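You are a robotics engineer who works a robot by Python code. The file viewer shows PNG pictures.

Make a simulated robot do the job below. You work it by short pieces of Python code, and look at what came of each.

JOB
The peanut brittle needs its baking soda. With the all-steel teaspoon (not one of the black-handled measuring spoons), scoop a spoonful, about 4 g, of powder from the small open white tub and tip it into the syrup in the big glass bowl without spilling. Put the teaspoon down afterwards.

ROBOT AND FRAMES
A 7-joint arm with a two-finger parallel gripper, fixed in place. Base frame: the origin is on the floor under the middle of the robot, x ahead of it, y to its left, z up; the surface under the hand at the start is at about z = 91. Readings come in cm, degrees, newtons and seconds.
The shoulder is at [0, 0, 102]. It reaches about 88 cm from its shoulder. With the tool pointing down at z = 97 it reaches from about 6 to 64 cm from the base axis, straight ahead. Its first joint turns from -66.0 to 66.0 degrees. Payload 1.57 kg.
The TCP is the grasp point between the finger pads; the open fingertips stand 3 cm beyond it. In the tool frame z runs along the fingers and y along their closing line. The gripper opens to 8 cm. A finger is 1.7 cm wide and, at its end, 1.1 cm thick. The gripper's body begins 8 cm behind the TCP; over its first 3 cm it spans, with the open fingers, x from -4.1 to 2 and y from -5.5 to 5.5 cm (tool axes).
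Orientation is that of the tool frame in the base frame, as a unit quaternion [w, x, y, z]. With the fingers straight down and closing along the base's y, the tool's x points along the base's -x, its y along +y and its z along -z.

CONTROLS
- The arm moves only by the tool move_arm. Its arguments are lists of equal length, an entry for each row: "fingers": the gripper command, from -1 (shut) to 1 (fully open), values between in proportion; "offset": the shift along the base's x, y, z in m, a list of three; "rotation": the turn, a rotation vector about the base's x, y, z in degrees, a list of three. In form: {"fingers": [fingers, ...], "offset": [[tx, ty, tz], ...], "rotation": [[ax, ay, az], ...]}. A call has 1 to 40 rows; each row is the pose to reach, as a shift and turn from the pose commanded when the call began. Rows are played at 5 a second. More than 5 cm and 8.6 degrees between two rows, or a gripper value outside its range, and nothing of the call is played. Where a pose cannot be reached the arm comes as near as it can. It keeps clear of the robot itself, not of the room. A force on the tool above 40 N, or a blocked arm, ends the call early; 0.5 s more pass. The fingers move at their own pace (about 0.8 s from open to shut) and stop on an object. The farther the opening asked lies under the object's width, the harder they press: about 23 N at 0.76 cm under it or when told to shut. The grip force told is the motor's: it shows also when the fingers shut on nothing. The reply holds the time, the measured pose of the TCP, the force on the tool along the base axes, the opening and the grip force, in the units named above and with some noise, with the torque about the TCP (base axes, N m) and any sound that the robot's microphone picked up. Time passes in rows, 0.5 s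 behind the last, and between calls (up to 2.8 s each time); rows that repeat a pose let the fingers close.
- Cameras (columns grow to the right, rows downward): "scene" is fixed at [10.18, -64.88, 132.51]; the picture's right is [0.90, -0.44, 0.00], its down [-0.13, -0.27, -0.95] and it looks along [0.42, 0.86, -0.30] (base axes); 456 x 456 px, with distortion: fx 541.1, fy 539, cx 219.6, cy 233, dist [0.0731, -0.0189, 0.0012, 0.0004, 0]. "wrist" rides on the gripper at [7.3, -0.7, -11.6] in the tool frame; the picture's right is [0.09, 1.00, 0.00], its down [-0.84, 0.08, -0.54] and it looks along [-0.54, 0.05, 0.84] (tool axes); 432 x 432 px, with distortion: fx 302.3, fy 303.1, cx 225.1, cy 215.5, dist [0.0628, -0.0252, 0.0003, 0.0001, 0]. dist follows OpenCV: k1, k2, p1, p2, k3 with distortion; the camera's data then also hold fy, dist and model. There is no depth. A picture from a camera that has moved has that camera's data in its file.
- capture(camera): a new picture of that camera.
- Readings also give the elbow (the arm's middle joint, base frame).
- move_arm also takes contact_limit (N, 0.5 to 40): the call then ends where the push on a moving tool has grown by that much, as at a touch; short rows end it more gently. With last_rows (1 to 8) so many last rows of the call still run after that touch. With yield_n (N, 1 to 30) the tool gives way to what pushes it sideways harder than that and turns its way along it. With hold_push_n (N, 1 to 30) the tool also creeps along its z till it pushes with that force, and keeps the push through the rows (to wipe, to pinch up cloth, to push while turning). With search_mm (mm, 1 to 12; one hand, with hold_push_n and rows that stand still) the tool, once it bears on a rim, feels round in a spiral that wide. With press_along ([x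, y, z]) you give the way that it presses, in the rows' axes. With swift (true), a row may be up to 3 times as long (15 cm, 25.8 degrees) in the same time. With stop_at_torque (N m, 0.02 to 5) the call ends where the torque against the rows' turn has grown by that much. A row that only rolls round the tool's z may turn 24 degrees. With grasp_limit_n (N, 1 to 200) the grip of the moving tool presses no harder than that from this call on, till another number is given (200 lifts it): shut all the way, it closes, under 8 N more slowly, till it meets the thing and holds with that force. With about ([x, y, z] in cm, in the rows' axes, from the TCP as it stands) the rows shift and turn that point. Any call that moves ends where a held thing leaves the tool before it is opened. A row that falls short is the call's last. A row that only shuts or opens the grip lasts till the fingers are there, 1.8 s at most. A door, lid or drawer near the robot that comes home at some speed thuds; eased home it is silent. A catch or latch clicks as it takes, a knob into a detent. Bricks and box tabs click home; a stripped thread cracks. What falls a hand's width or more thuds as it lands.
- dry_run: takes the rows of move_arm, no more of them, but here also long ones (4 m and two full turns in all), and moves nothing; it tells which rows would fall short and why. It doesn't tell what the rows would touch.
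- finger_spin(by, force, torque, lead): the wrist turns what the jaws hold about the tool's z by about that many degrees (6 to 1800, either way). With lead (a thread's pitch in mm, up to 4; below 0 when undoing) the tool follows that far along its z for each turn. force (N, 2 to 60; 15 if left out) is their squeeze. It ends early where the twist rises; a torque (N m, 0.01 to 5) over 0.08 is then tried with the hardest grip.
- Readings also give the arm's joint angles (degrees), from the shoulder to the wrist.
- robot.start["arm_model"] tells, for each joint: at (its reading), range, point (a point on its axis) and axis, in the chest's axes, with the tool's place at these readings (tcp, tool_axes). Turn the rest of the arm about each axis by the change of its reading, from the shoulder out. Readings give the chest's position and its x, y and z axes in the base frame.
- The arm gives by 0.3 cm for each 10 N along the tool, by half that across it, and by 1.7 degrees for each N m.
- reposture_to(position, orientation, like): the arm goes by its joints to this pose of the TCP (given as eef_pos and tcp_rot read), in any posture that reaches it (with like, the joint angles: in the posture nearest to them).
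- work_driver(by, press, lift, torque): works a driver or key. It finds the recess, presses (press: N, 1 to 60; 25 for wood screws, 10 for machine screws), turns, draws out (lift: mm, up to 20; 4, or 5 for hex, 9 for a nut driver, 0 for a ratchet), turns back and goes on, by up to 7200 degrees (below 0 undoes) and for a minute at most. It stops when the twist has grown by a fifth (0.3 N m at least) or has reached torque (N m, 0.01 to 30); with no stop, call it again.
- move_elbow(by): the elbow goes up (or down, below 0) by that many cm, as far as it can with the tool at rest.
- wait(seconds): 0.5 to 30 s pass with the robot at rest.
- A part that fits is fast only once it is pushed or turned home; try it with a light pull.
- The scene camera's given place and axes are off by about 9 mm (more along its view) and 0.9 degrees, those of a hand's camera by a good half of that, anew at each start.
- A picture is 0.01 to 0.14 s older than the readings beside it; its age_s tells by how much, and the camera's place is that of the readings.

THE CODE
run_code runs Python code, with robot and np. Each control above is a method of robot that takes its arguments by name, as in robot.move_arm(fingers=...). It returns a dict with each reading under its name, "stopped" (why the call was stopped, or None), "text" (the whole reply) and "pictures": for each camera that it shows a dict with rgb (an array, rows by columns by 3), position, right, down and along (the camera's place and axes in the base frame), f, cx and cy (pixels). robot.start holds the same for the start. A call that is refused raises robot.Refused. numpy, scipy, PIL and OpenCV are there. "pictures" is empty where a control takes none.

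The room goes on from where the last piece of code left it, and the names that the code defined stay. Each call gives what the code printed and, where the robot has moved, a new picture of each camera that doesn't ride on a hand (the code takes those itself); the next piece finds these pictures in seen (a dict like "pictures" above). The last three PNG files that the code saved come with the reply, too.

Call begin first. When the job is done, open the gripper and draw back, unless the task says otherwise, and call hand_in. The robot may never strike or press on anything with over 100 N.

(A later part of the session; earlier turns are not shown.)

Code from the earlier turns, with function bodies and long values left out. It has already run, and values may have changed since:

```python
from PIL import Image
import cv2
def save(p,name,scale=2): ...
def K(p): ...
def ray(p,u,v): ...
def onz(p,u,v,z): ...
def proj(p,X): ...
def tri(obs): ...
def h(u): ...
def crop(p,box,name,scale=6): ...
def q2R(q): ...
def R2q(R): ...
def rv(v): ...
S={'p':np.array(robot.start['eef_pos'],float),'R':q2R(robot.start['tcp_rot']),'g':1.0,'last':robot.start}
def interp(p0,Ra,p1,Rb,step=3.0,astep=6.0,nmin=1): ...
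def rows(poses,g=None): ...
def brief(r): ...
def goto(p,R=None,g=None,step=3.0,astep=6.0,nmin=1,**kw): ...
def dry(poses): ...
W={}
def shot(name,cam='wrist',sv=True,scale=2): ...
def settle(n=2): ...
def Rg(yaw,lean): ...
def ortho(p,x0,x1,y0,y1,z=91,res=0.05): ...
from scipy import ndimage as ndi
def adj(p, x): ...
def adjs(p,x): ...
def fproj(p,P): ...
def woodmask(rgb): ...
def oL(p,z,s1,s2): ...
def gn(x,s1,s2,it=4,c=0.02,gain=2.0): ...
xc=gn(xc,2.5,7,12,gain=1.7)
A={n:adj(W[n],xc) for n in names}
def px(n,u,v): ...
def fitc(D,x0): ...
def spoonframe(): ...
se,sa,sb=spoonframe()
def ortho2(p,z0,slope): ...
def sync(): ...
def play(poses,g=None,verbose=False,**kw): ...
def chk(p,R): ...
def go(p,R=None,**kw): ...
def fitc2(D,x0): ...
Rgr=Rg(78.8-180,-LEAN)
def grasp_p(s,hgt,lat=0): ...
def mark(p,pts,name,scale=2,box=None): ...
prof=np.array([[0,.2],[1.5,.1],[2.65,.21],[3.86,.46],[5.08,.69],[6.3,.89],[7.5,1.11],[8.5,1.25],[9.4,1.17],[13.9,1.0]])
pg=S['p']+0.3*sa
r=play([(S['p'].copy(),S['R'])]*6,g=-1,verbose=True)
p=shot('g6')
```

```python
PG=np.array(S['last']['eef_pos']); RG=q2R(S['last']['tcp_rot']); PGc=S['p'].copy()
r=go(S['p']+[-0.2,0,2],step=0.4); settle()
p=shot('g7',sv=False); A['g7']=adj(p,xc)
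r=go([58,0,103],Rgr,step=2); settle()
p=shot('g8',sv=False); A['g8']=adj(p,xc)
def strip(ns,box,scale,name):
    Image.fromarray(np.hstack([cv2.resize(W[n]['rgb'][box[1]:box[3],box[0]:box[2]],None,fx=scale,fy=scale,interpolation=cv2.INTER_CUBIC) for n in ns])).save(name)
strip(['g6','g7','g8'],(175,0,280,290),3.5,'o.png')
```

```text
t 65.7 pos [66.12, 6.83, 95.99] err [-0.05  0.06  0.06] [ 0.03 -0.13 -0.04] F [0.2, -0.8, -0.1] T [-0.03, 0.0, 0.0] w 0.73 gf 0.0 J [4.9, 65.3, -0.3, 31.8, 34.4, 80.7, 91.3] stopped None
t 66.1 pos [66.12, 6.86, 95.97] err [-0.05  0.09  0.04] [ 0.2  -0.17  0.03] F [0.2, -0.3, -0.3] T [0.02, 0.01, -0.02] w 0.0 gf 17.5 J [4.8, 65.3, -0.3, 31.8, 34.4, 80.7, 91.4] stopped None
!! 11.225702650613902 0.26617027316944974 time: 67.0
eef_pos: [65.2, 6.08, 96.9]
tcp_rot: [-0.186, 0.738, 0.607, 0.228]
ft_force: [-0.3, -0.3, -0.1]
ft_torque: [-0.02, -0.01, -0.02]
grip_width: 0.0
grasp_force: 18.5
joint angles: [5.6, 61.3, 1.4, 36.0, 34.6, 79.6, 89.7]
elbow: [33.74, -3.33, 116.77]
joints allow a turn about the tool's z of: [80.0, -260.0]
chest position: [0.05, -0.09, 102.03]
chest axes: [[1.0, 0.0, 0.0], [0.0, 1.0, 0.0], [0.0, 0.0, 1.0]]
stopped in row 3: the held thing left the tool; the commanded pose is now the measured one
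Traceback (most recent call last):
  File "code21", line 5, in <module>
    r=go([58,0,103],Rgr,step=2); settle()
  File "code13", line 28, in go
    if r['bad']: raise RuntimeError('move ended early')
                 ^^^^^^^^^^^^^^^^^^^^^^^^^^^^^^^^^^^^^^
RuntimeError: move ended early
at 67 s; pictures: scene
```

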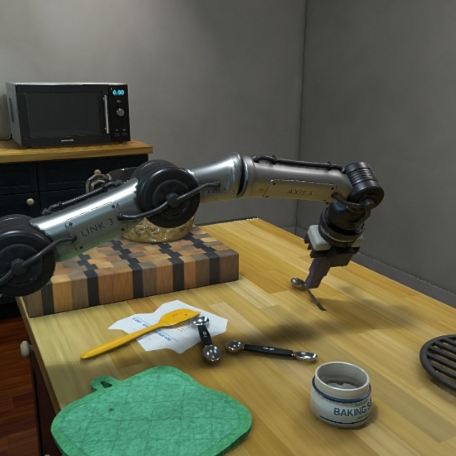

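```python
r=go(grasp_p(4.1,2.0),Rgr,g=-0.3,step=1); settle()
p=shot('g8'); A['g8']=adj(p,xc)
mark(A['g8'],[se+s*sa+[0,0,z] for s,z in prof],'g8.png')
def strip(ns,box,scale,name):
    Image.fromarray(np.hstack([cv2.resize(W[n]['rgb'][box[1]:box[3],box[0]:box[2]],None,fx=scale,fy=scale,interpolation=cv2.INTER_CUBIC) for n in ns])).save(name)
strip(['g4','g5','g6','g7'],(185,0,265,290),3.5,'o.png')
```

```text
t 67.7 pos [66.58, 6.67, 96.02] err [ 0.15 -0.09  0.01] [ 0.03 -0.13 -0.04] F [0.1, 0.2, -0.7] T [-0.01, -0.01, 0.04] w 2.82 gf 0.2 J [4.9, 67.8, -1.7, 28.7, 34.2, 82.4, 92.5] stopped None
t 68.1 pos [66.57, 6.66, 96.01] err [ 0.14 -0.1  -0.  ] [ 0.2  -0.17  0.03] F [0.6, 0.1, 0.3] T [0.0, -0.02, -0.01] w 2.82 gf 0.1 J [4.9, 67.7, -1.6, 28.8, 34.3, 82.4, 92.4] stopped None
at 68 s; pictures: scene, g8.png, o.png
```

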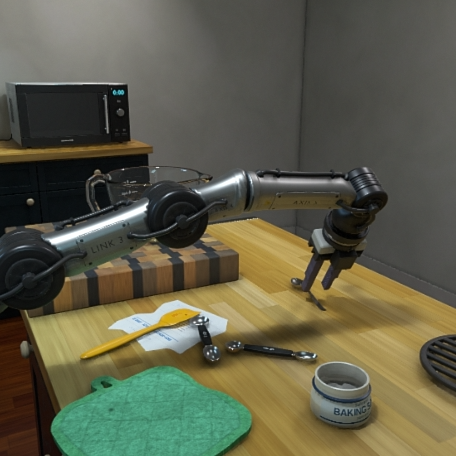

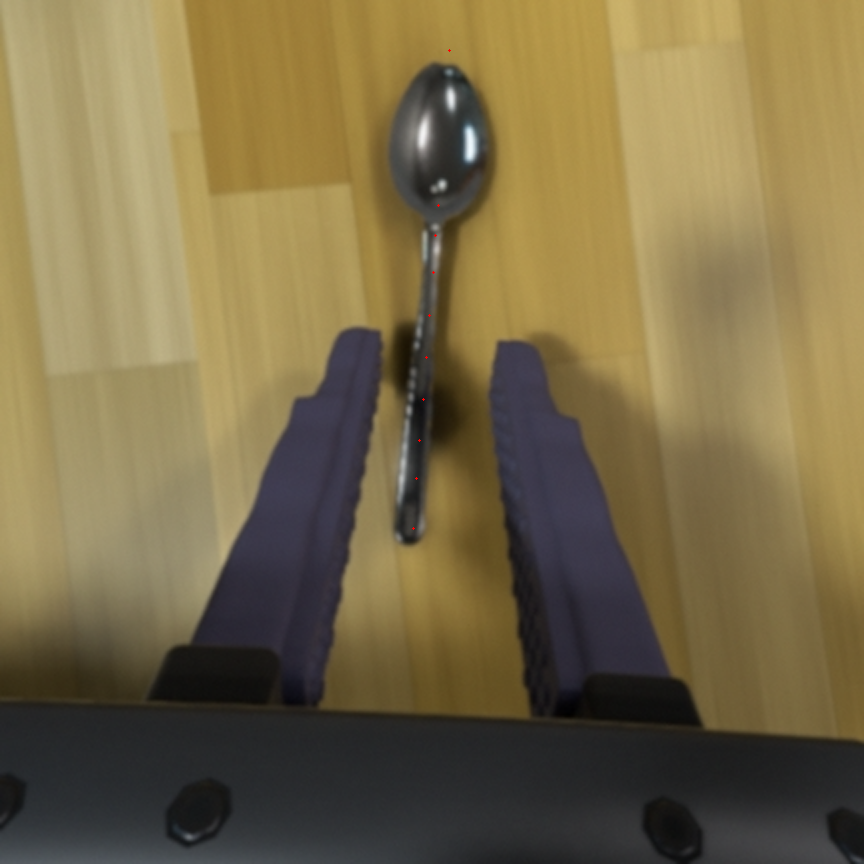

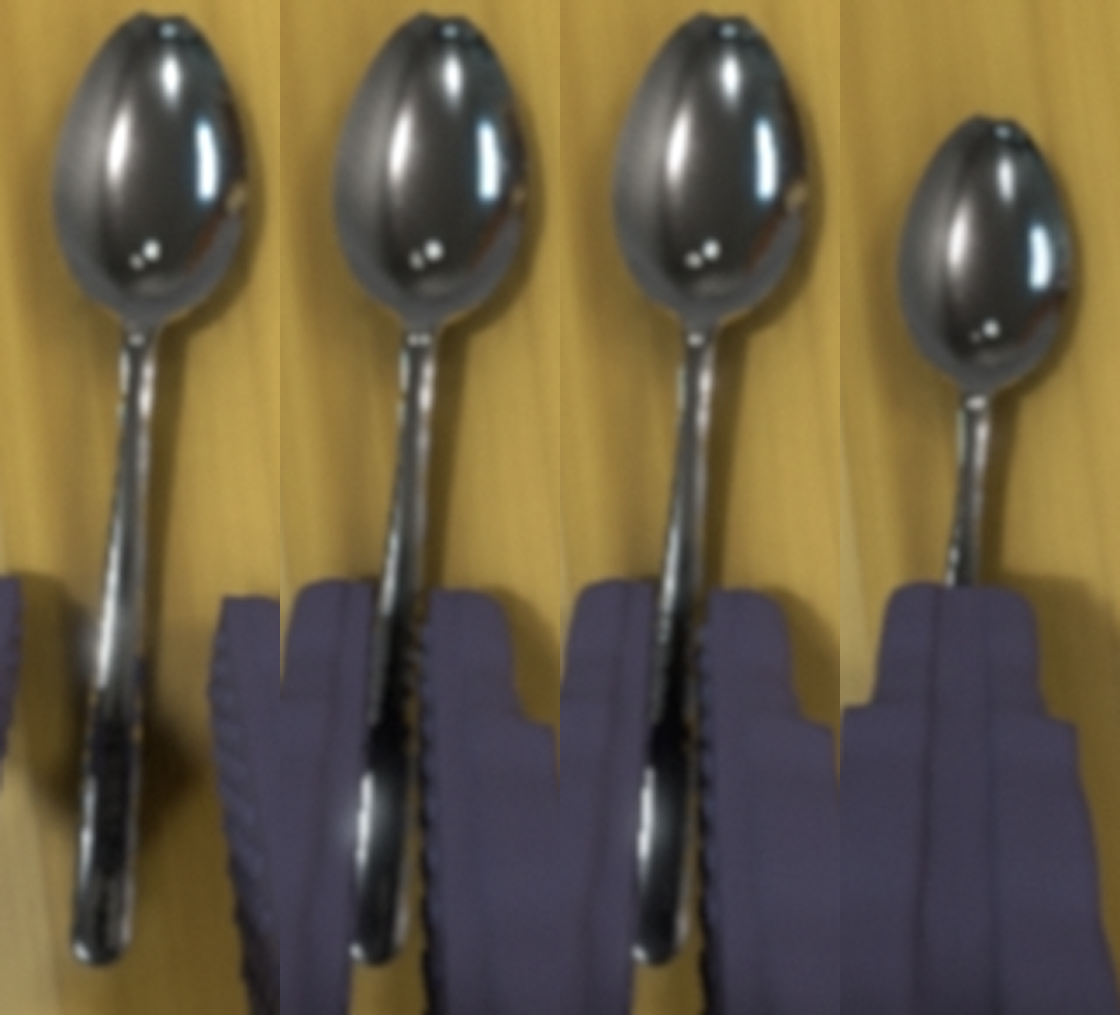

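```python
def ortho3(p,e=None,a=None):
    e=se if e is None else e; a=sa if a is None else a; b=np.array([-a[1],a[0],0])
    s=np.arange(-1,14.5,0.0125);t=np.arange(-1.8,1.8,0.0125);Sg,Tg=np.meshgrid(s,t)
    zz=np.interp(Sg,prof[:,0],prof[:,1])
    P=e+Sg[...,None]*a+Tg[...,None]*b+zz[...,None]*np.array([0,0,1])
    uv=fproj(p,P.reshape(-1,3)).astype(np.float32)
    im=cv2.remap(p['rgb'],uv[:,0].reshape(Sg.shape),uv[:,1].reshape(Sg.shape),cv2.INTER_CUBIC)
    raw=im.copy()
    for k in range(0,15): cv2.line(im,(int((k+1)/0.0125),0),(int((k+1)/0.0125),20),(255,0,0),1)
    for k in (-1,0,1): cv2.line(im,(0,int((k+1.8)/0.0125)),(30,int((k+1.8)/0.0125)),(255,0,0),1)
    return im,raw,s,t
outs=[]
for n in('g1','g3','g8'):
    im,raw,s,t=ortho3(A[n]); outs.append(im)
    f=raw.astype(float); sat=(f[...,0]-f[...,2])/(f[...,0]+f[...,2]+1)
    o=[]
    for ss in list(np.arange(0.5,9.1,0.7))+[10,10.5,11,11.5,12,12.5,13,13.4]:
        j=np.argmin(abs(s-ss)); col=sat[:,j-3:j+4].mean(1); m=col<0.25
        lab,_=ndi.label(m); k=lab[len(t)//2]
        if k: idx=np.where(lab==k)[0]; o.append((round(ss,1),round(t[idx[-1]]-t[idx[0]],2),round((t[idx[-1]]+t[idx[0]])/2,2)))
    print(n,[tuple(map(float,x)) for x in o])
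Image.fromarray(np.vstack(outs)).save('o.png')
```

```text
g1 [(0.5, 0.97, -0.08), (1.2, 0.99, -0.02), (1.9, 1.12, 0.09), (2.6, 1.11, 0.08), (3.3, 0.87, -0.0), (4.0, 0.8, 0.01), (4.7, 0.7, 0.05), (5.4, 0.67, 0.09), (6.1, 0.64, 0.03), (6.8, 0.49, 0.04), (7.5, 0.44, 0.02), (8.2, 0.52, 0.05), (8.9, 0.51, 0.06), (10.0, 2.3, 0.09), (10.5, 2.67, 0.07), (11.0, 2.8, 0.1), (11.5, 2.74, 0.14), (12.0, 2.54, 0.14), (12.5, 2.22, 0.15), (13.0, 1.87, 0.09), (13.4, 1.22, 0.11)]
g3 [(0.5, 1.01, 0.02), (1.2, 0.97, 0.04), (1.9, 0.91, 0.06), (2.6, 0.9, 0.07), (3.3, 0.81, 0.07), (4.0, 1.05, 0.21), (4.7, 1.07, 0.27), (5.4, 0.71, 0.11), (6.1, 0.55, 0.11), (6.8, 0.54, 0.08), (7.5, 0.42, 0.1), (8.2, 0.54, 0.13), (8.9, 0.5, 0.12), (10.0, 2.22, 0.15), (10.5, 2.06, 0.44), (11.0, 2.8, 0.15), (11.5, 2.71, 0.22), (12.0, 2.61, 0.19), (12.5, 2.27, 0.21), (13.0, 1.96, 0.14), (13.4, 1.49, 0.14)]
g8 [(0.5, 0.96, 0.16), (1.2, 1.01, 0.22), (1.9, 1.12, 0.25), (2.6, 1.02, 0.15), (3.3, 0.89, 0.12), (4.0, 0.8, 0.12), (4.7, 0.72, 0.12), (5.4, 0.6, 0.15), (6.1, 0.57, 0.1), (6.8, 0.5, 0.06), (7.5, 0.44, 0.06), (8.2, 0.62, 0.09), (8.9, 0.62, 0.09), (10.0, 2.54, 0.11), (10.5, 2.7, 0.15), (11.0, 2.84, 0.13), (11.5, 2.8, 0.11), (12.0, 2.55, 0.11), (12.5, 2.14, 0.12), (13.0, 1.56, 0.12), (13.4, 0.79, 0.14)]
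at 68 s; pictures: o.png
```

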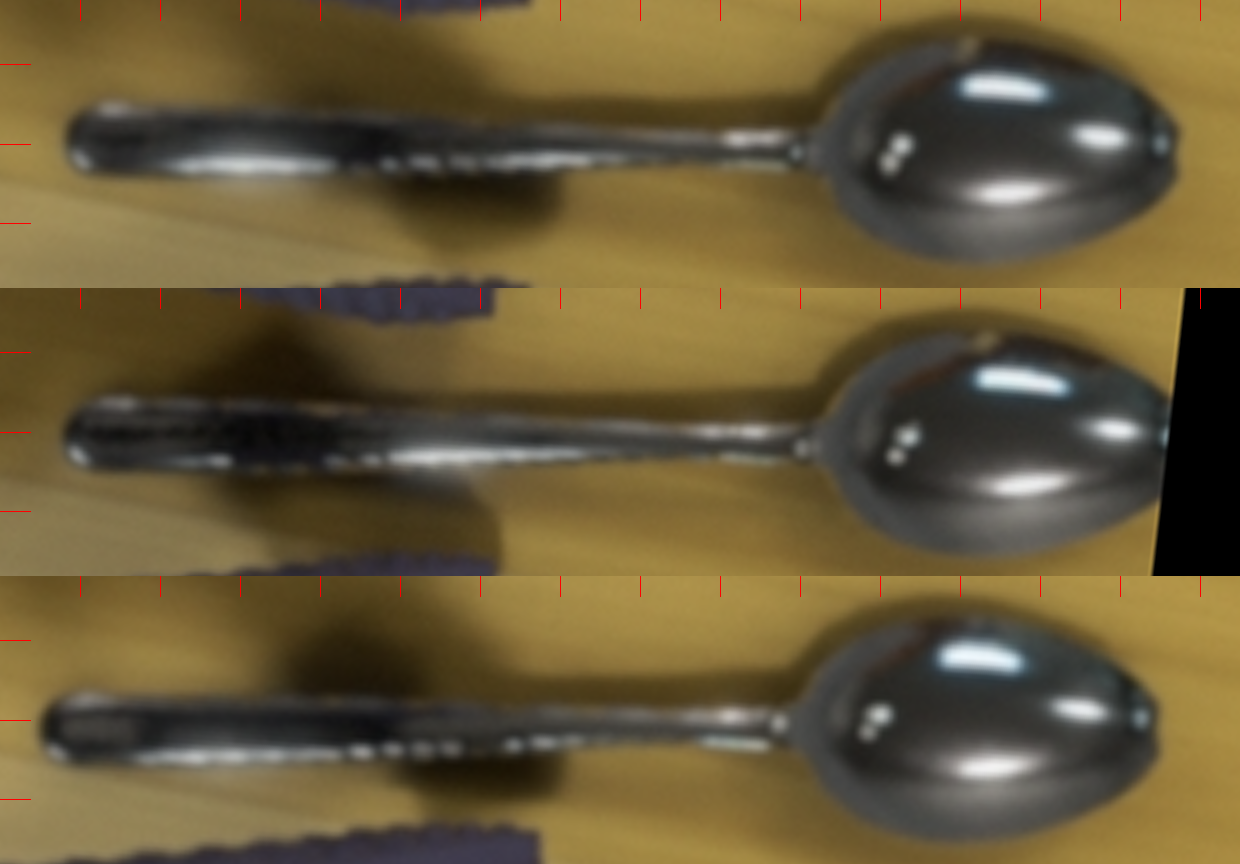

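```python
LEAN=27
Rgr=Rg(78.4-180,-LEAN)
se=se-0.28*sa+0.08*sb
pg=grasp_p(5.0,0.0); print(pg)
r=go(grasp_p(5.0,1.8),Rgr,g=-0.5,step=1,astep=3)
r=go(grasp_p(5.0,0.5),Rgr,step=0.5); settle()
r=goto(grasp_p(5.0,-0.45),Rgr,step=0.05,contact_limit=3)
p=shot('g9'); A['g9']=adj(p,xc)
```

```text
[66.54  7.74 94.11]
t 69.0 pos [66.66, 7.6, 95.9] err [ 0.12 -0.14 -0.01] [ 0.05  0.08 -0.23] F [-1.3, -0.4, 0.1] T [0.04, -0.02, -0.02] w 1.99 gf 0.1 J [1.9, 71.5, -5.0, 23.1, 26.8, 85.9, 98.9] stopped None
t 70.0 pos [66.49, 7.71, 94.55] err [-0.05 -0.03 -0.06] [ 0.24  0.2  -0.12] F [0.7, 0.2, 0.1] T [0.04, 0.0, -0.02] w 1.99 gf 0.0 J [2.0, 69.7, -2.9, 26.4, 27.0, 82.9, 97.2] stopped None
t 70.4 pos [66.49, 7.72, 94.57] err [-0.05 -0.02 -0.04] [ 0.24  0.2  -0.12] F [0.0, 0.7, -0.6] T [0.02, -0.02, 0.02] w 1.99 gf 0.1 J [2.0, 69.7, -2.9, 26.4, 27.0, 82.9, 97.2] stopped None
!! 0.505023075493406 0.3372391923129889 time: 74.0
eef_pos: [66.57, 7.69, 94.16]
tcp_rot: [-0.15, 0.754, 0.613, 0.181]
ft_force: [-0.4, -0.3, -0.1]
ft_torque: [0.03, 0.0, 0.0]
grip_width: 1.97
grasp_force: 0.1
joint angles: [2.0, 69.7, -2.4, 26.9, 27.1, 82.0, 96.8]
elbow: [35.47, -1.0, 112.73]
joints allow a turn about the tool's z of: [70.0, -270.0]
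chest position: [0.05, -0.09, 102.03]
chest axes: [[1.0, 0.0, 0.0], [0.0, 1.0, 0.0], [0.0, 0.0, 1.0]]
stopped in row 15: the force on the tool changed by as much as was asked; the commanded pose now lies on the row's line, as far along as the tool got
at 74 s; pictures: scene, g9.png
```

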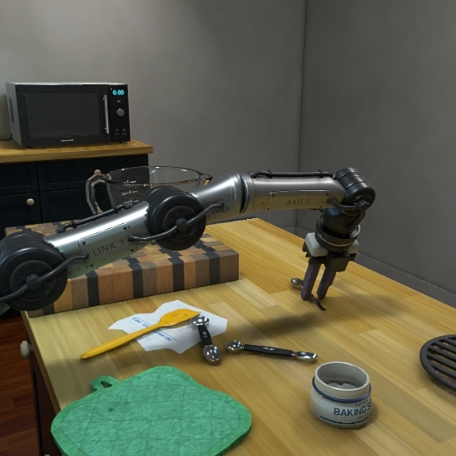

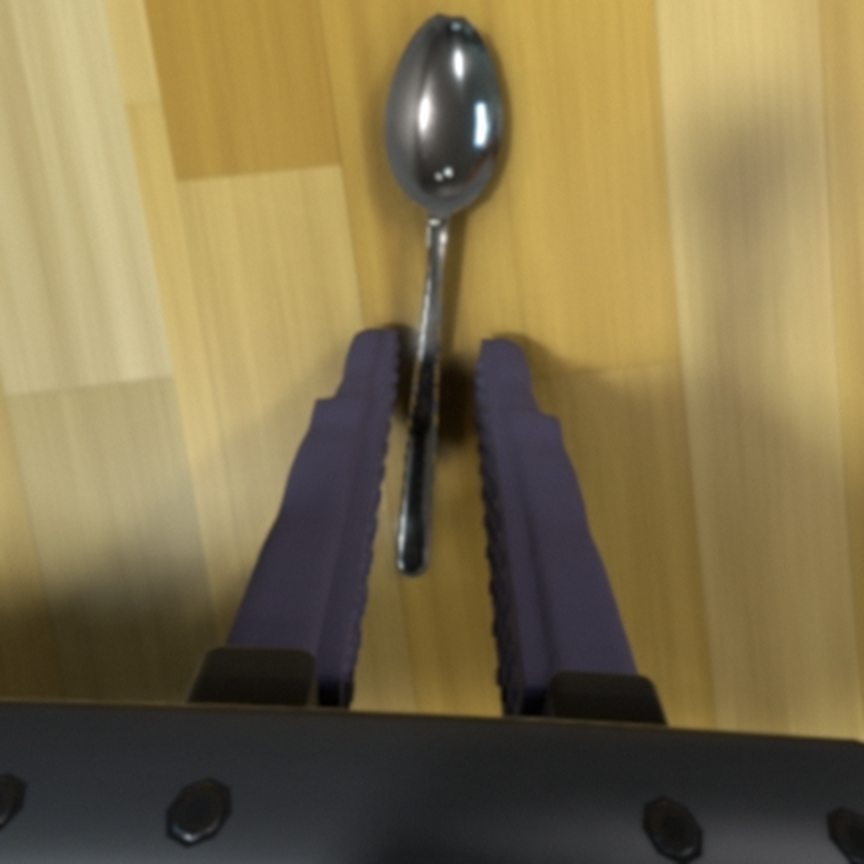

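```python
pg=S['p']-0.25*Rgr[:,1]
play([(pg+[0,0,0.1],Rgr)]*3)
for dz in [0,-0.06,-0.12,-0.18,-0.24,-0.3,-0.36,-0.42]:
    r=robot.move_arm(**rows([(pg+[0,0,dz],Rgr)]*6)); S['p']=pg+[0,0,dz]; S['last']=r
    print(round(S['p'][2],2),r['eef_pos'],r.get('mean force'),r['ft_torque'],r['stopped'])
    if r['mean force'][2]>1.0: break
p=shot('g10'); A['g10']=adj(p,xc)
```

```text
t 74.6 pos [66.42, 7.84, 94.09] err [ 0.09  0.1  -0.17] [ 0.11 -0.38 -0.1 ] F [-0.1, -0.2, -0.1] T [-0.01, 0.01, 0.0] w 2.01 gf 0.1 J [1.8, 66.8, -0.8, 30.2, 27.1, 79.7, 95.8] stopped None
94.16 [66.3, 7.73, 94.08] [-0.03, 0.04, 0.07] [-0.03, 0.02, 0.0] None
94.1 [66.3, 7.73, 94.08] [0.22, 0.37, -0.12] [0.02, -0.02, 0.01] None
94.04 [66.3, 7.73, 94.08] [-0.03, -0.14, 0.03] [-0.04, 0.0, 0.04] None
93.98 [66.38, 7.64, 94.08] [1.49, 1.01, 2.12] [0.07, 0.02, -0.04] None
at 80 s; pictures: scene, g10.png
```

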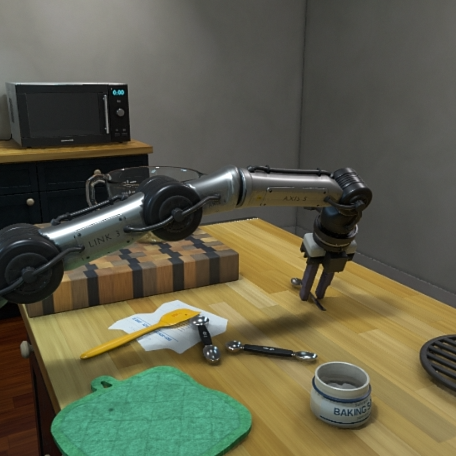

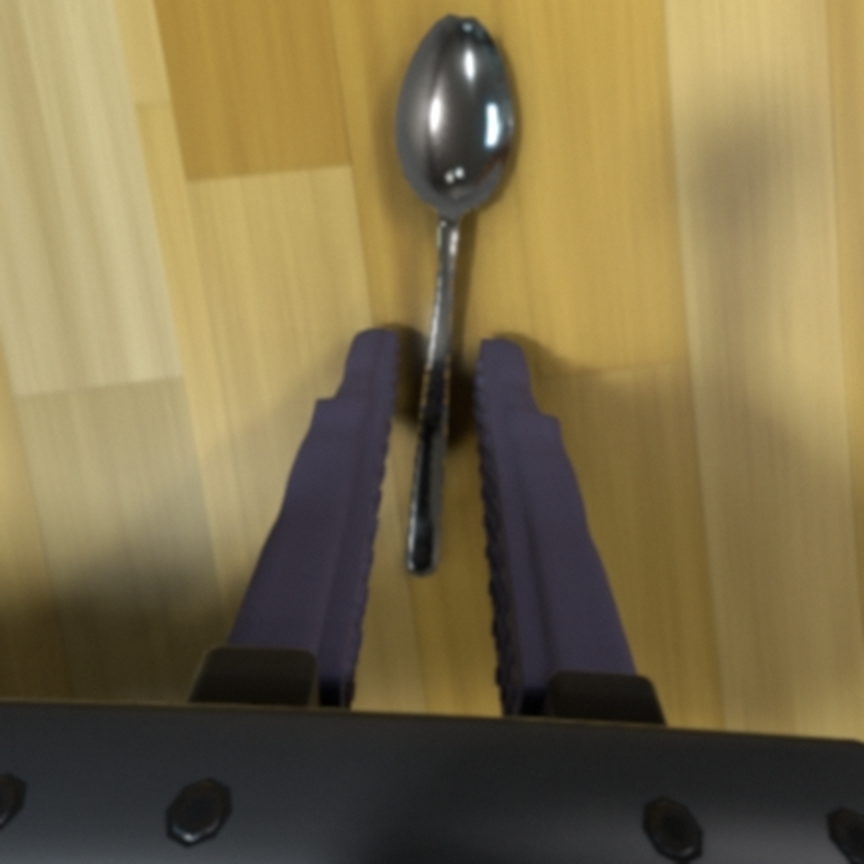

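```python
r=play([(S['p'].copy(),S['R'])]*6,g=-1)
PG=np.array(S['last']['eef_pos']); RG=q2R(S['last']['tcp_rot']); PGc=S['p'].copy()
p=shot('h0',sv=False); A['h0']=adj(p,xc)
for i,dz in enumerate([0.45,0.9]):
    r=goto(PGc+[0,0,dz],step=0.15); settle(2)
    shot('h%d'%(i+1),sv=False)
r=robot.wait(seconds=2); print(r['grip_width'],r['grasp_force'])
shot('h3',sv=False)
strip(['h0','h1','h2','h3'],(185,0,265,300),3.5,'o.png')
```

```text
t 81.4 pos [66.37, 7.62, 94.09] err [ 0.04 -0.12  0.11] [-0.14 -0.25 -0.15] F [-0.7, 0.2, 2.7] T [0.01, 0.0, -0.03] w 0.62 gf 22.9 J [1.8, 66.8, -0.8, 30.3, 26.8, 79.7, 96.0] stopped None
t 82.5 pos [66.38, 7.62, 94.37] err [ 0.05 -0.12 -0.06] [-0.4  -0.29 -0.25] F [-0.2, -0.3, -0.4] T [0.03, -0.03, -0.02] w 0.62 gf 23.2 J [1.8, 67.3, -1.3, 29.4, 26.6, 80.4, 96.4] stopped None
t 83.0 pos [66.37, 7.62, 94.39] err [ 0.04 -0.12 -0.04] [-0.4  -0.29 -0.25] F [0.1, -0.1, -0.8] T [0.0, -0.02, 0.02] w 0.62 gf 23.1 J [1.8, 67.3, -1.3, 29.5, 26.6, 80.4, 96.4] stopped None
t 84.1 pos [66.37, 7.8, 94.85] err [ 0.04  0.06 -0.03] [-0.4  -0.29 -0.25] F [-0.6, -0.2, -1.1] T [-0.01, 0.0, -0.01] w 0.62 gf 23.0 J [1.7, 67.6, -1.9, 28.7, 26.6, 81.3, 96.9] stopped None
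t 84.6 pos [66.37, 7.81, 94.85] err [ 0.04  0.07 -0.03] [-0.4  -0.29 -0.25] F [-0.5, -0.1, 0.2] T [0.01, -0.02, -0.01] w 0.62 gf 22.9 J [1.7, 67.6, -1.9, 28.7, 26.6, 81.3, 96.9] stopped None
0.62 23.6
at 87 s; pictures: scene, o.png
```

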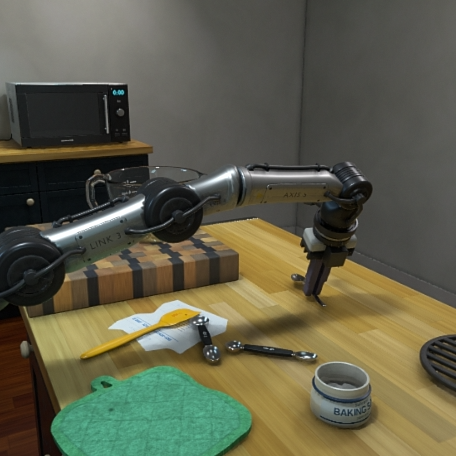

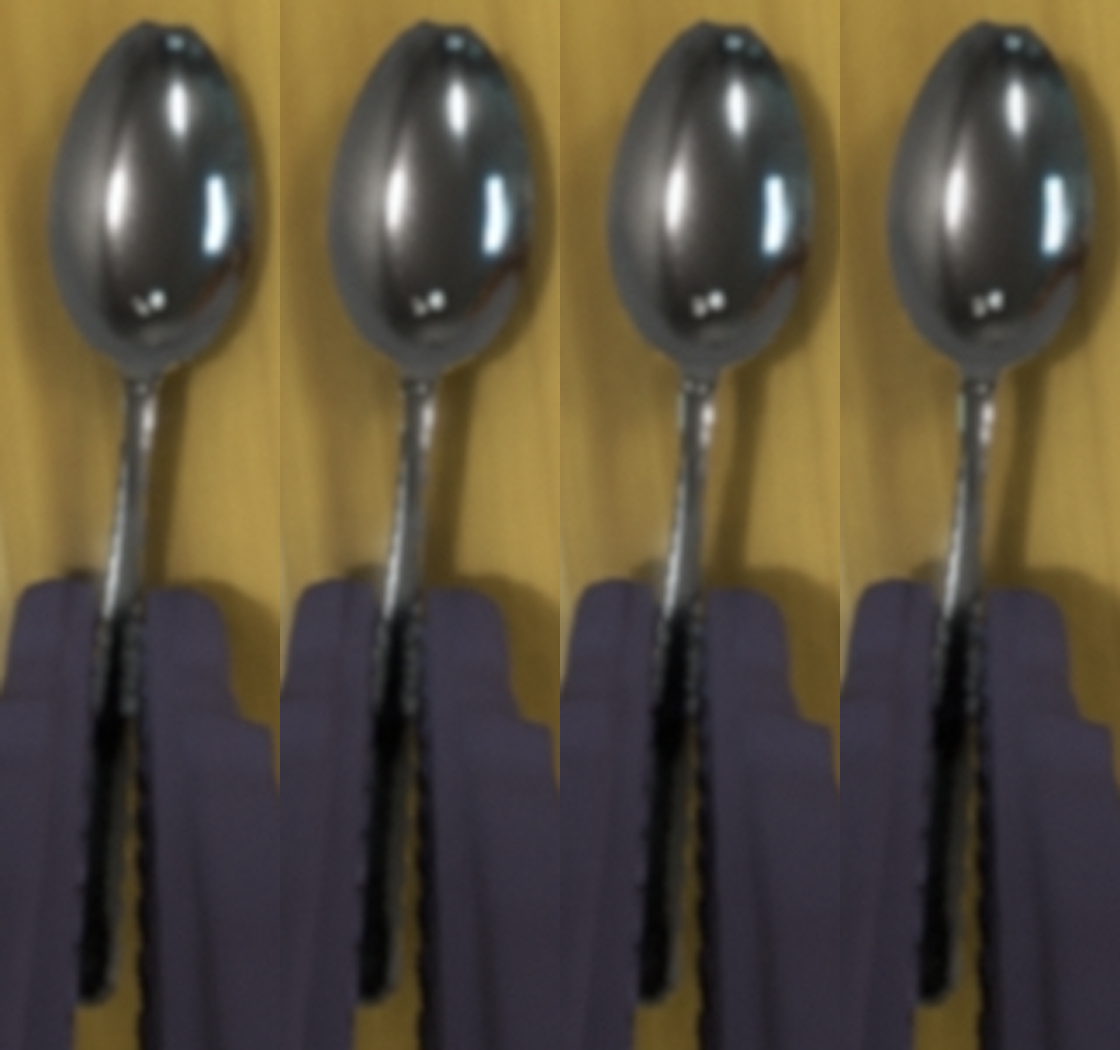

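```python
r=go(PGc+[-0.5,0,2.2],step=0.4); settle(2); shot('h4',sv=False)
r=robot.wait(seconds=8); print(r['grip_width'],r['grasp_force'],r['mean force'])
shot('h5',sv=False)
r=go([60,2,98],step=1.5); settle(2); shot('h6',sv=False)
strip(['h0','h4','h5','h6'],(185,0,265,300),3.5,'o.png')
```

```text
t 87.7 pos [65.97, 7.64, 96.26] err [ 0.14 -0.1   0.08] [-0.4  -0.29 -0.25] F [0.3, -0.1, -0.6] T [-0.02, 0.03, 0.03] w 0.62 gf 23.2 J [1.8, 65.2, -1.4, 30.7, 26.6, 81.2, 96.8] stopped None
t 88.2 pos [65.97, 7.63, 96.23] err [ 0.14 -0.11  0.05] [-0.4  -0.29 -0.25] F [0.4, -0.2, -0.5] T [-0.01, -0.01, 0.01] w 0.62 gf 23.2 J [1.8, 65.2, -1.4, 30.7, 26.6, 81.2, 96.8] stopped None
0.62 23.1 [-0.06, 0.0, -0.19]
t 97.8 pos [59.91, 2.04, 97.89] err [-0.09  0.04 -0.11] [-0.4  -0.29 -0.25] F [0.6, -0.9, 0.4] T [-0.01, -0.02, 0.01] w 0.62 gf 22.9 J [7.5, 45.4, 8.2, 53.8, 28.1, 72.4, 85.5] stopped None
t 98.3 pos [59.94, 2.08, 97.9] err [-0.06  0.08 -0.1 ] [-0.4  -0.29 -0.25] F [-0.1, 0.0, -0.5] T [-0.01, 0.02, 0.02] w 0.62 gf 22.9 J [7.5, 45.5, 8.2, 53.7, 28.0, 72.4, 85.6] stopped None
at 98 s; pictures: scene, o.png
```

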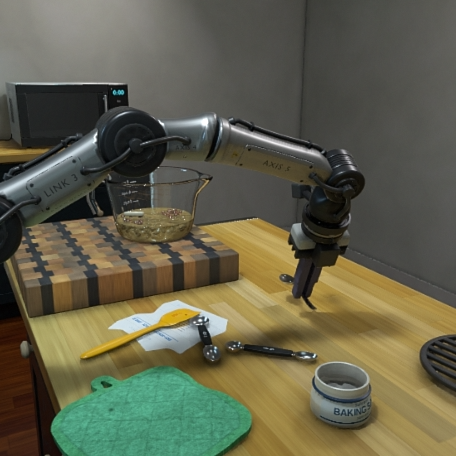

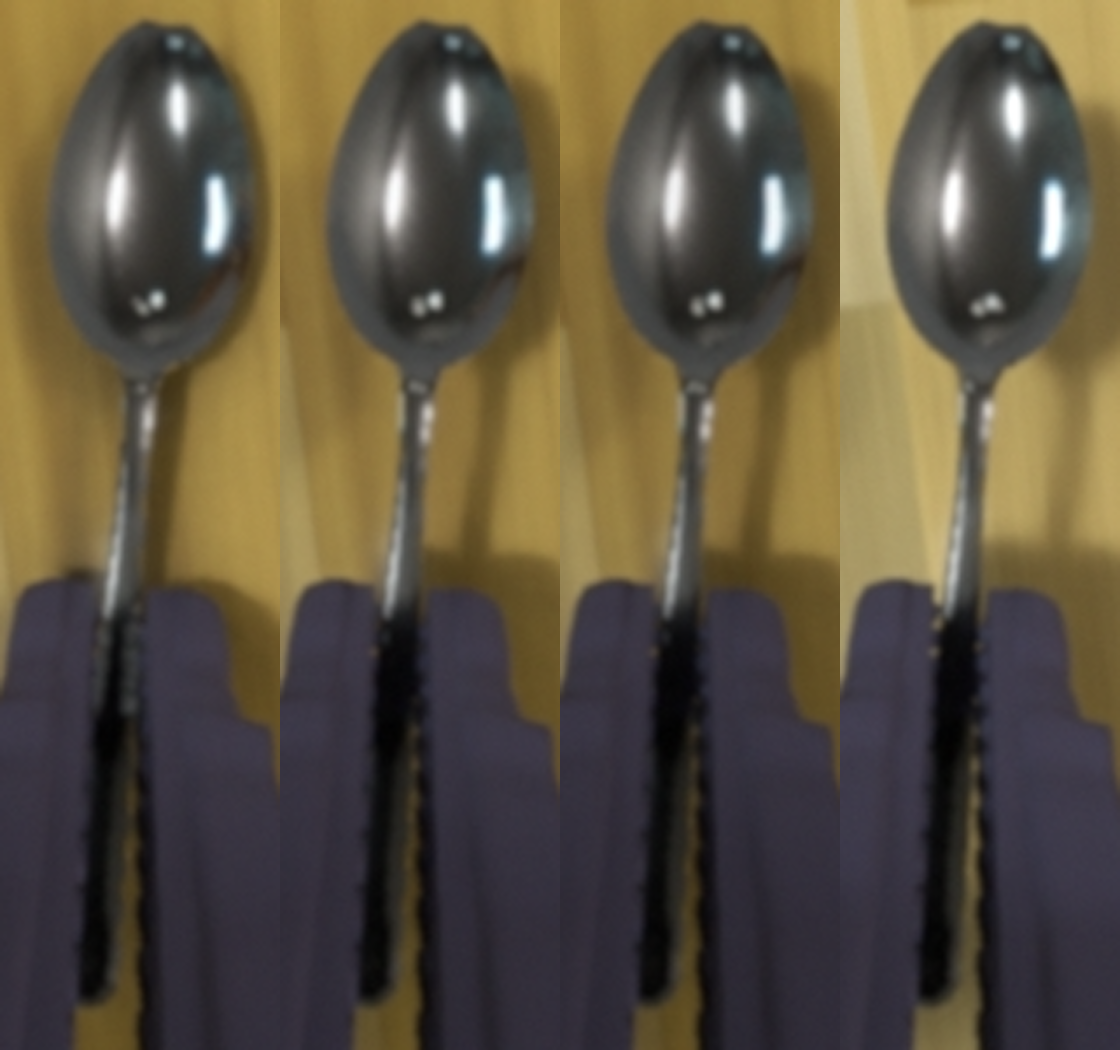

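```python
def Rs(head,th,roll=0):
    # tool orientation for spoon heading, pitch th (bowl down), roll about spoon axis
    Rsp=rv([0,0,head])@rv([0,th,0])@rv([roll,0,0])
    return Rsp@Rsp0.T@RG
p=A['h0']
tipW=onz(p,185+152/3.5,22/3.5,91.05+1.0); neckW=onz(p,185+142/3.5,372/3.5,91.05+1.17); endW=onz(p,185+92/3.5,1004/3.5,91.05+0.2)
print(tipW,neckW,endW)
d=tipW-endW; hd=np.degrees(np.arctan2(d[1],d[0])); print(hd,np.linalg.norm(d))
Rsp0=rv([0,0,hd])
tipT=RG.T@(tipW-PG); neckT=RG.T@(neckW-PG); endT=RG.T@(endW-PG); print(tipT,neckT,endT)
def pose(tip,head,th,roll=0):
    R=Rs(head,th,roll); return np.array(tip,float)-R@tipT,R
r=go([55,-3,106],step=2)
r=go(*pose([38,-33,110],0,0),step=2.5,astep=5); settle(3)
sA=shot('sA','scene',sv=False); shot('h7',sv=False)
print(fproj(sA,[sA['tcp']+sA['R']@x for x in(tipT,neckT,endT)]))
u,v=fproj(sA,[sA['tcp']+sA['R']@neckT])[0].astype(int)
crop(sA,(u-130,v-60,u+90,v+50),'a.png',5)
```

```text
[68.21 16.92 92.05] [67.52 12.5  92.22] [65.64  3.32 91.25]
79.32939824438373 13.867644777643653
[ 7.53 -0.11  6.11] [3.62 0.12 3.94] [-5.17  0.15  0.56]
t 99.9 pos [55.07, -2.84, 105.9] err [ 0.07  0.16 -0.1 ] [-0.4  -0.29 -0.25] F [0.5, -0.3, -0.1] T [-0.04, 0.0, -0.02] w 0.62 gf 23.2 J [13.4, 35.6, 6.9, 59.0, 27.1, 80.2, 83.2] stopped None
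t 103.7 pos [28.46, -32.98, 112.06] err [-0.06 -0.06  0.02] [-0.12  0.09  0.28] F [-0.3, 0.0, -0.7] T [0.0, 0.03, 0.01] w 0.62 gf 22.6 J [60.5, 3.2, 12.9, 90.5, 26.0, 61.4, 110.2] stopped None
t 104.4 pos [28.49, -32.93, 112.04] err [-0.03 -0.01  0.  ] [-0.2   0.2   0.14] F [0.3, 0.2, -0.4] T [-0.03, 0.02, 0.02] w 0.62 gf 22.7 J [60.4, 3.2, 12.9, 90.5, 26.0, 61.4, 110.2] stopped None
[[352.18 344.75]
 [308.74 355.3 ]
 [201.33 394.31]]
at 104 s; pictures: scene, a.png
```

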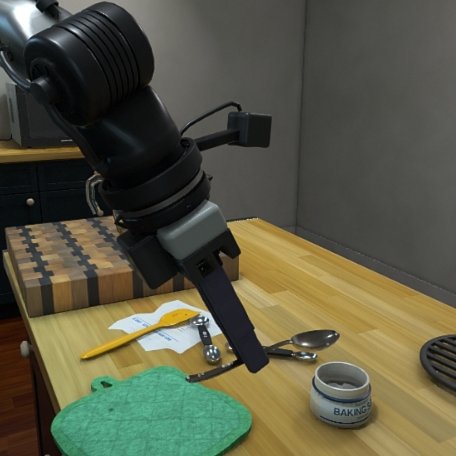

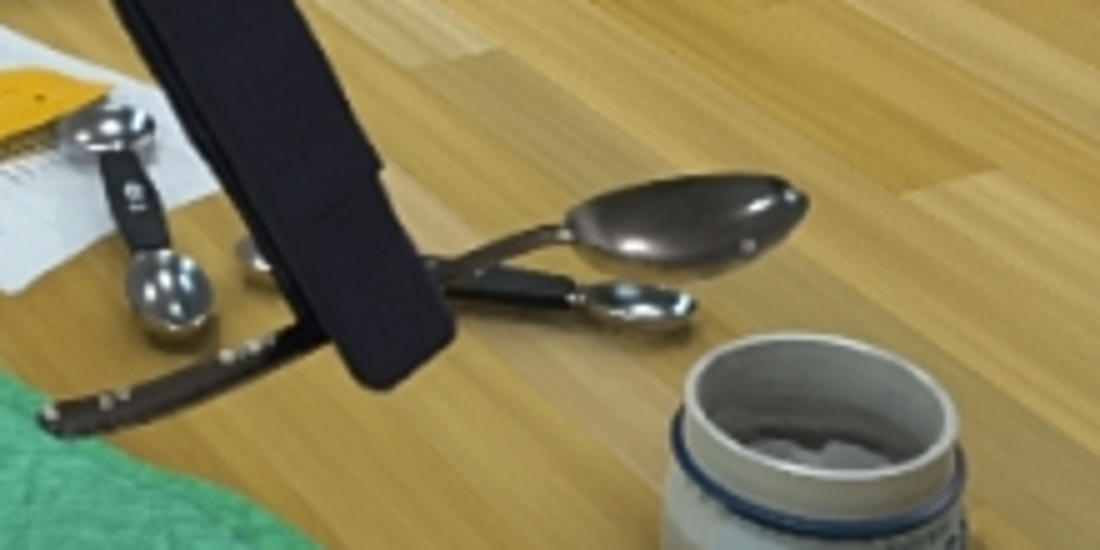

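```python
r=go(*pose([36,-33,114],-15,0,-25),step=2.5,astep=5); settle(3)
sB=shot('sB','scene',sv=False)
u,v=fproj(sB,[sB['tcp']+sB['R']@neckT])[0].astype(int); print(u,v)
boxB=(u-130,v-60,u+70,v+30)
crop(sB,boxB,'a.png',6)
print(sB['R'].T@(sB['position']-sB['tcp']))
```

```text
t 106.1 pos [27.02, -29.67, 115.79] err [-0.06 -0.03 -0.02] [-0.34  0.24 -0.11] F [-0.7, 0.9, -0.3] T [-0.02, 0.02, -0.01] w 0.62 gf 22.6 J [43.4, -14.1, 14.3, 105.1, -12.0, 39.3, 153.4] stopped None
t 106.8 pos [27.04, -29.69, 115.81] err [-0.04 -0.05 -0.  ] [-0.2   0.25 -0.08] F [0.4, -0.4, 0.1] T [0.02, 0.03, -0.03] w 0.62 gf 23.1 J [43.5, -14.0, 14.3, 105.0, -11.8, 39.4, 153.2] stopped None
282 307
[-6.37 41.93 -1.56]
at 107 s; pictures: scene, a.png
```

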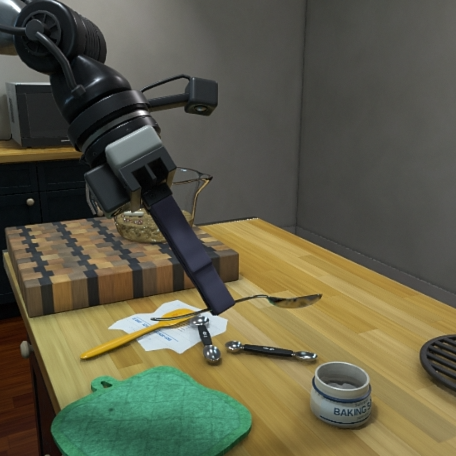

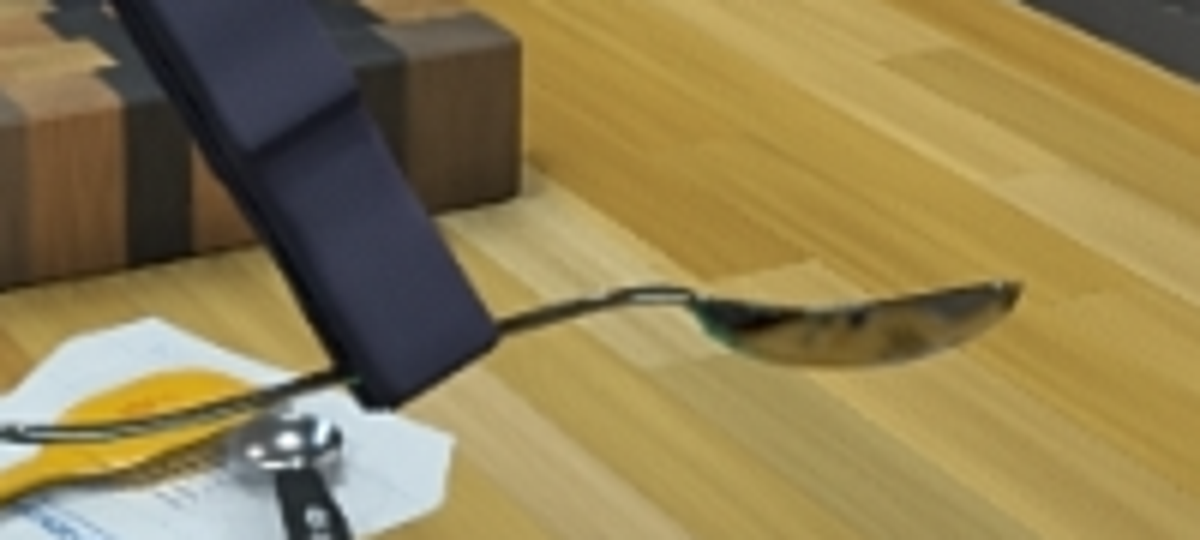

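```python
def toS(u,v,y=0.0):
    o,d=ray(sB,boxB[0]+(u+.5)/6-.5,boxB[1]+(v+.5)/6-.5)
    o=sB['R'].T@(o-sB['tcp']);d=sB['R'].T@d
    P=o+d*(y-o[1])/d[1]
    return Rsp0.T@RG@(P-tipT)   # spoon frame, origin at nominal tip
pts={'tip':(1021,284),'neck':(695,296),'b1':(720,340),'b2':(770,360),'b3':(840,367),'b4':(910,361),'b5':(960,344),'b6':(1000,320),'rimmid':(820,311),'rim2':(920,296),'h8':(650,292),'h7':(580,308),'h6':(500,328),'h4':(330,377),'h3':(200,415),'h1':(80,434)}
for k,(u,v) in pts.items(): print(k,toS(u,v))
print('finger rear',toS(372,412,0.9),'front',toS(500,345,1.4),toS(395,408,1.4))
print('expected corners',[Rsp0.T@RG@(np.array(x)-tipT) for x in[(-.85,0,3),(.85,0,3)]])
```

```text
tip [-1.1  -0.08  1.02]
neck [-5.55  0.    1.17]
b1 [-5.27 -0.01  0.58]
b2 [-4.63 -0.02  0.27]
b3 [-3.69 -0.04  0.11]
b4 [-2.73 -0.06  0.12]
b5 [-2.03 -0.07  0.29]
b6 [-1.45 -0.08  0.56]
rimmid [-3.89 -0.03  0.86]
rim2 [-2.51 -0.06  0.96]
h8 [-6.15  0.01  1.27]
h7 [-7.1   0.03  1.13]
h6 [-8.18  0.05  0.95]
h4 [-10.45   0.09   0.49]
h3 [-12.15   0.12   0.14]
h1 [-13.69   0.15   0.03]
finger rear [-10.09  -0.82   0.02] front [-8.48 -1.34  0.73] [-9.87 -1.32  0.06]
expected corners [array([-8.88,  0.05, -1.02]), array([-7.37,  0.03, -0.25])]
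at 107 s; pictures: none, as the robot has not moved
```

```python
HD=68.0
ax=np.array([np.cos(np.radians(HD)),np.sin(np.radians(HD)),0]); lat=np.array([-ax[1],ax[0],0])
TC=np.array([49.65,-20.48,0])
def tp(r,z,th,l=0,roll=0): return pose(TC+r*ax+l*lat+[0,0,z],HD,th,roll)
r=go(*pose([45,-28,110],20,0,0),step=2.5,astep=5)
r=go(*tp(2.5,104,0),step=2.5,astep=5)
r=go(*tp(2.5,99,0),step=1.5); settle(3); A['t0']=adj(shot('t0'),xc)
r=go(*tp(1.5,98,30),step=1.5,astep=4); settle(3); A['t1']=adj(shot('t1'),xc)
r=go(*tp(-0.5,97.5,65),step=1.5,astep=4); settle(3); A['t2']=adj(shot('t2'),xc)
```

```text
t 109.1 pos [35.96, -31.15, 111.99] err [-0.1   0.02 -0.05] [-0.13 -0.29  0.28] F [-0.8, -0.1, 0.0] T [-0.01, 0.0, -0.02] w 0.62 gf 23.0 J [52.2, 13.4, 10.4, 79.5, 27.3, 69.1, 100.3] stopped None
t 111.6 pos [47.1, -26.87, 105.98] err [ 0.14  0.05 -0.06] [-0.01 -0.11  0.17] F [0.1, 0.7, -0.3] T [-0.01, -0.01, 0.0] w 0.62 gf 22.9 J [40.1, 39.8, 5.4, 53.3, 25.9, 89.6, 70.7] stopped None
t 112.8 pos [47.04, -26.8, 100.96] err [ 0.08  0.12 -0.08] [-0.4   0.06  0.11] F [-0.6, 0.6, 0.6] T [0.0, 0.04, 0.03] w 0.62 gf 22.9 J [39.9, 39.2, 9.5, 58.2, 25.7, 82.0, 67.4] stopped None
t 113.4 pos [47.04, -26.81, 100.99] err [ 0.08  0.11 -0.05] [-0.49  0.    0.09] F [0.1, 0.8, -0.7] T [-0.01, 0.01, -0.02] w 0.62 gf 23.1 J [39.9, 39.2, 9.4, 58.1, 25.7, 82.0, 67.4] stopped None
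t 115.5 pos [47.51, -25.73, 104.41] err [ 0.07 -0.   -0.1 ] [-0.16 -0.05  0.14] F [-0.5, -0.9, -0.2] T [-0.02, -0.01, -0.03] w 0.62 gf 23.0 J [27.1, 33.3, 8.1, 59.9, -3.3, 77.5, 86.2] stopped None
t 116.1 pos [47.51, -25.72, 104.4] err [ 0.07  0.01 -0.11] [-0.16 -0.05  0.14] F [0.3, 0.6, -0.1] T [0.0, 0.02, 0.0] w 0.62 gf 23.0 J [27.1, 33.3, 8.1, 60.0, -3.2, 77.5, 86.2] stopped None
t 118.3 pos [48.71, -22.81, 106.93] err [ 0.13  0.1  -0.03] [-0.46  0.09  0.33] F [0.2, 1.2, -1.2] T [0.01, -0.03, 0.06] w 0.62 gf 23.1 J [10.6, 35.0, 9.2, 59.6, -38.0, 85.3, 108.1] stopped None
t 119.0 pos [48.7, -22.82, 106.9] err [ 0.12  0.09 -0.06] [-0.31  0.06  0.32] F [0.4, 0.0, -0.8] T [0.02, 0.04, -0.02] w 0.62 gf 22.9 J [10.6, 35.0, 9.2, 59.6, -37.9, 85.2, 108.0] stopped None
at 119 s; pictures: scene, t0.png, t1.png, t2.png
```

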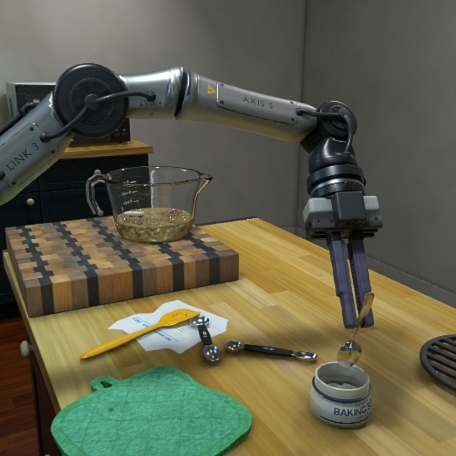

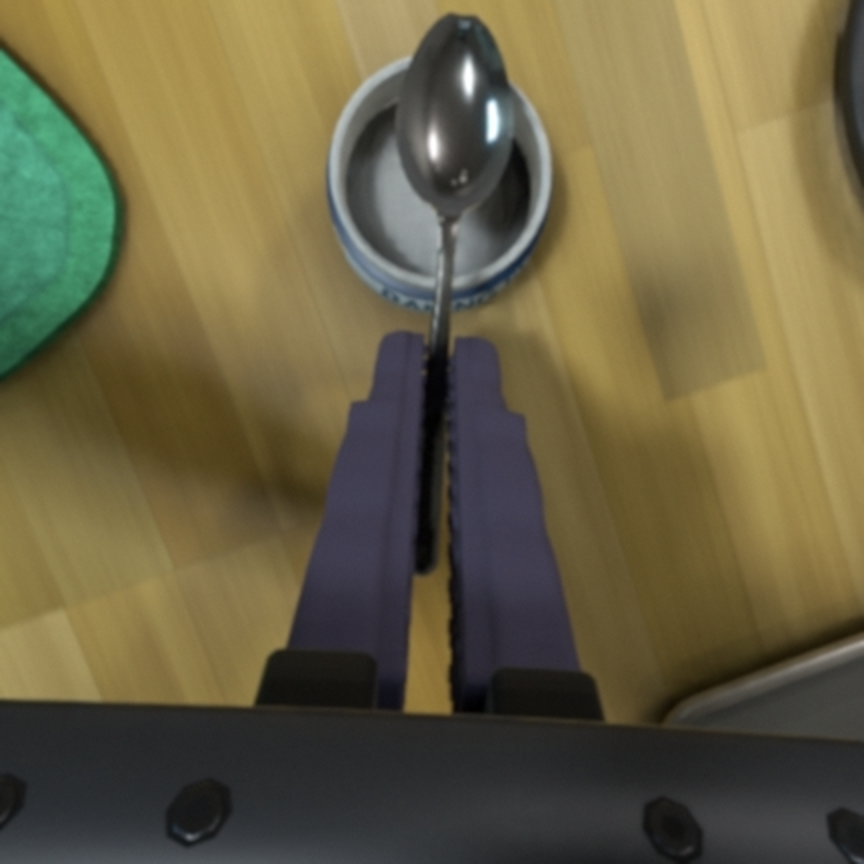

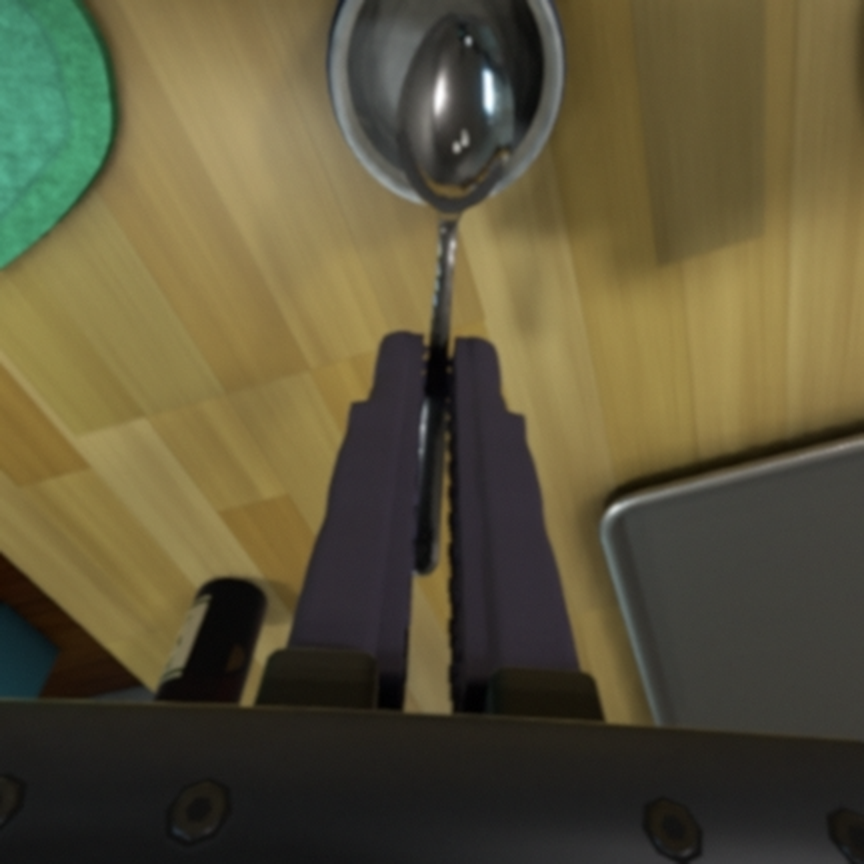

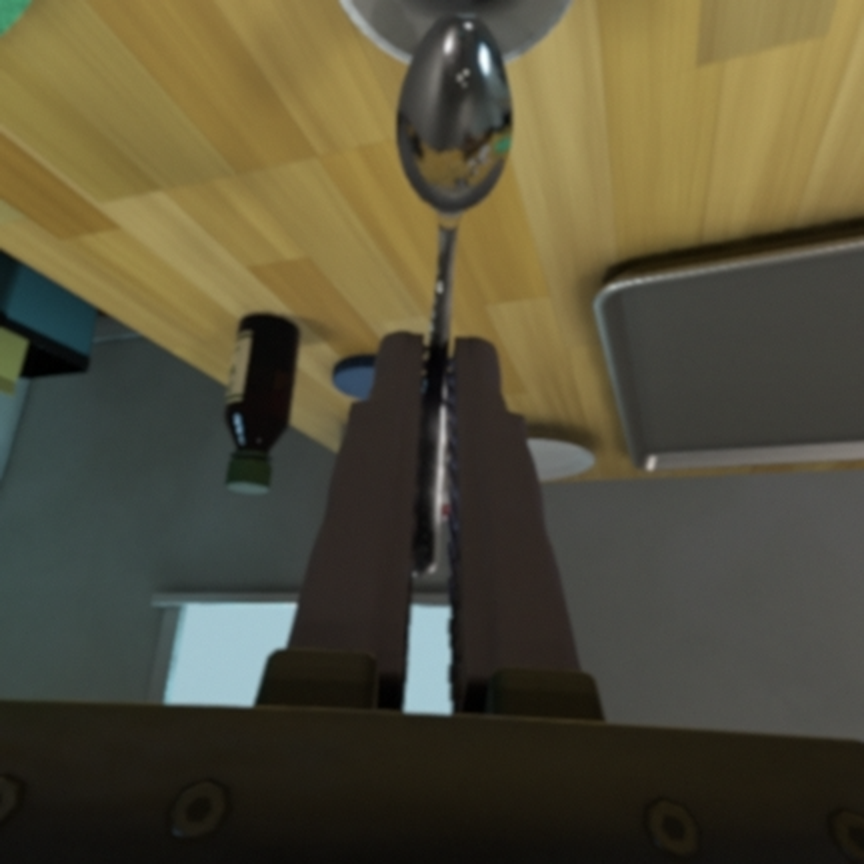

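```python
print('bottle',onz(A['t2'],h(270),h(330),91),'tray',onz(A['t1'],h(612),h(510),93))
def circ(c,rad,z,n=72): 
    a=np.linspace(0,2*np.pi,n,endpoint=False); return np.stack([c[0]+rad*np.cos(a),c[1]+rad*np.sin(a),np.full(n,z)],1)
def ov(p,pts,box,scale):
    im=cv2.resize(p['rgb'],None,fx=scale,fy=scale,interpolation=cv2.INTER_CUBIC)
    for u,v in fproj(p,np.array(pts)):
        cv2.circle(im,(int(round((u+.5)*scale-.5)),int(round((v+.5)*scale-.5))),1,(255,0,0),-1)
    return im[box[1]*scale:box[3]*scale,box[0]*scale:box[2]*scale]
P=circ(TC,3.09,96.04)
ims=[ov(A[n],P,(150,0,300,160),4) for n in('t0','t1','t2')]
ims.append(ov(A['w3'],P,(137,130,287,290),4))
Image.fromarray(np.vstack([np.hstack(ims[:2]),np.hstack(ims[2:])])).save('o.png')
```

```text
bottle [ 28.29 -43.91  91.  ] tray [ 51.72 -41.15  93.  ]
at 119 s; pictures: o.png
```

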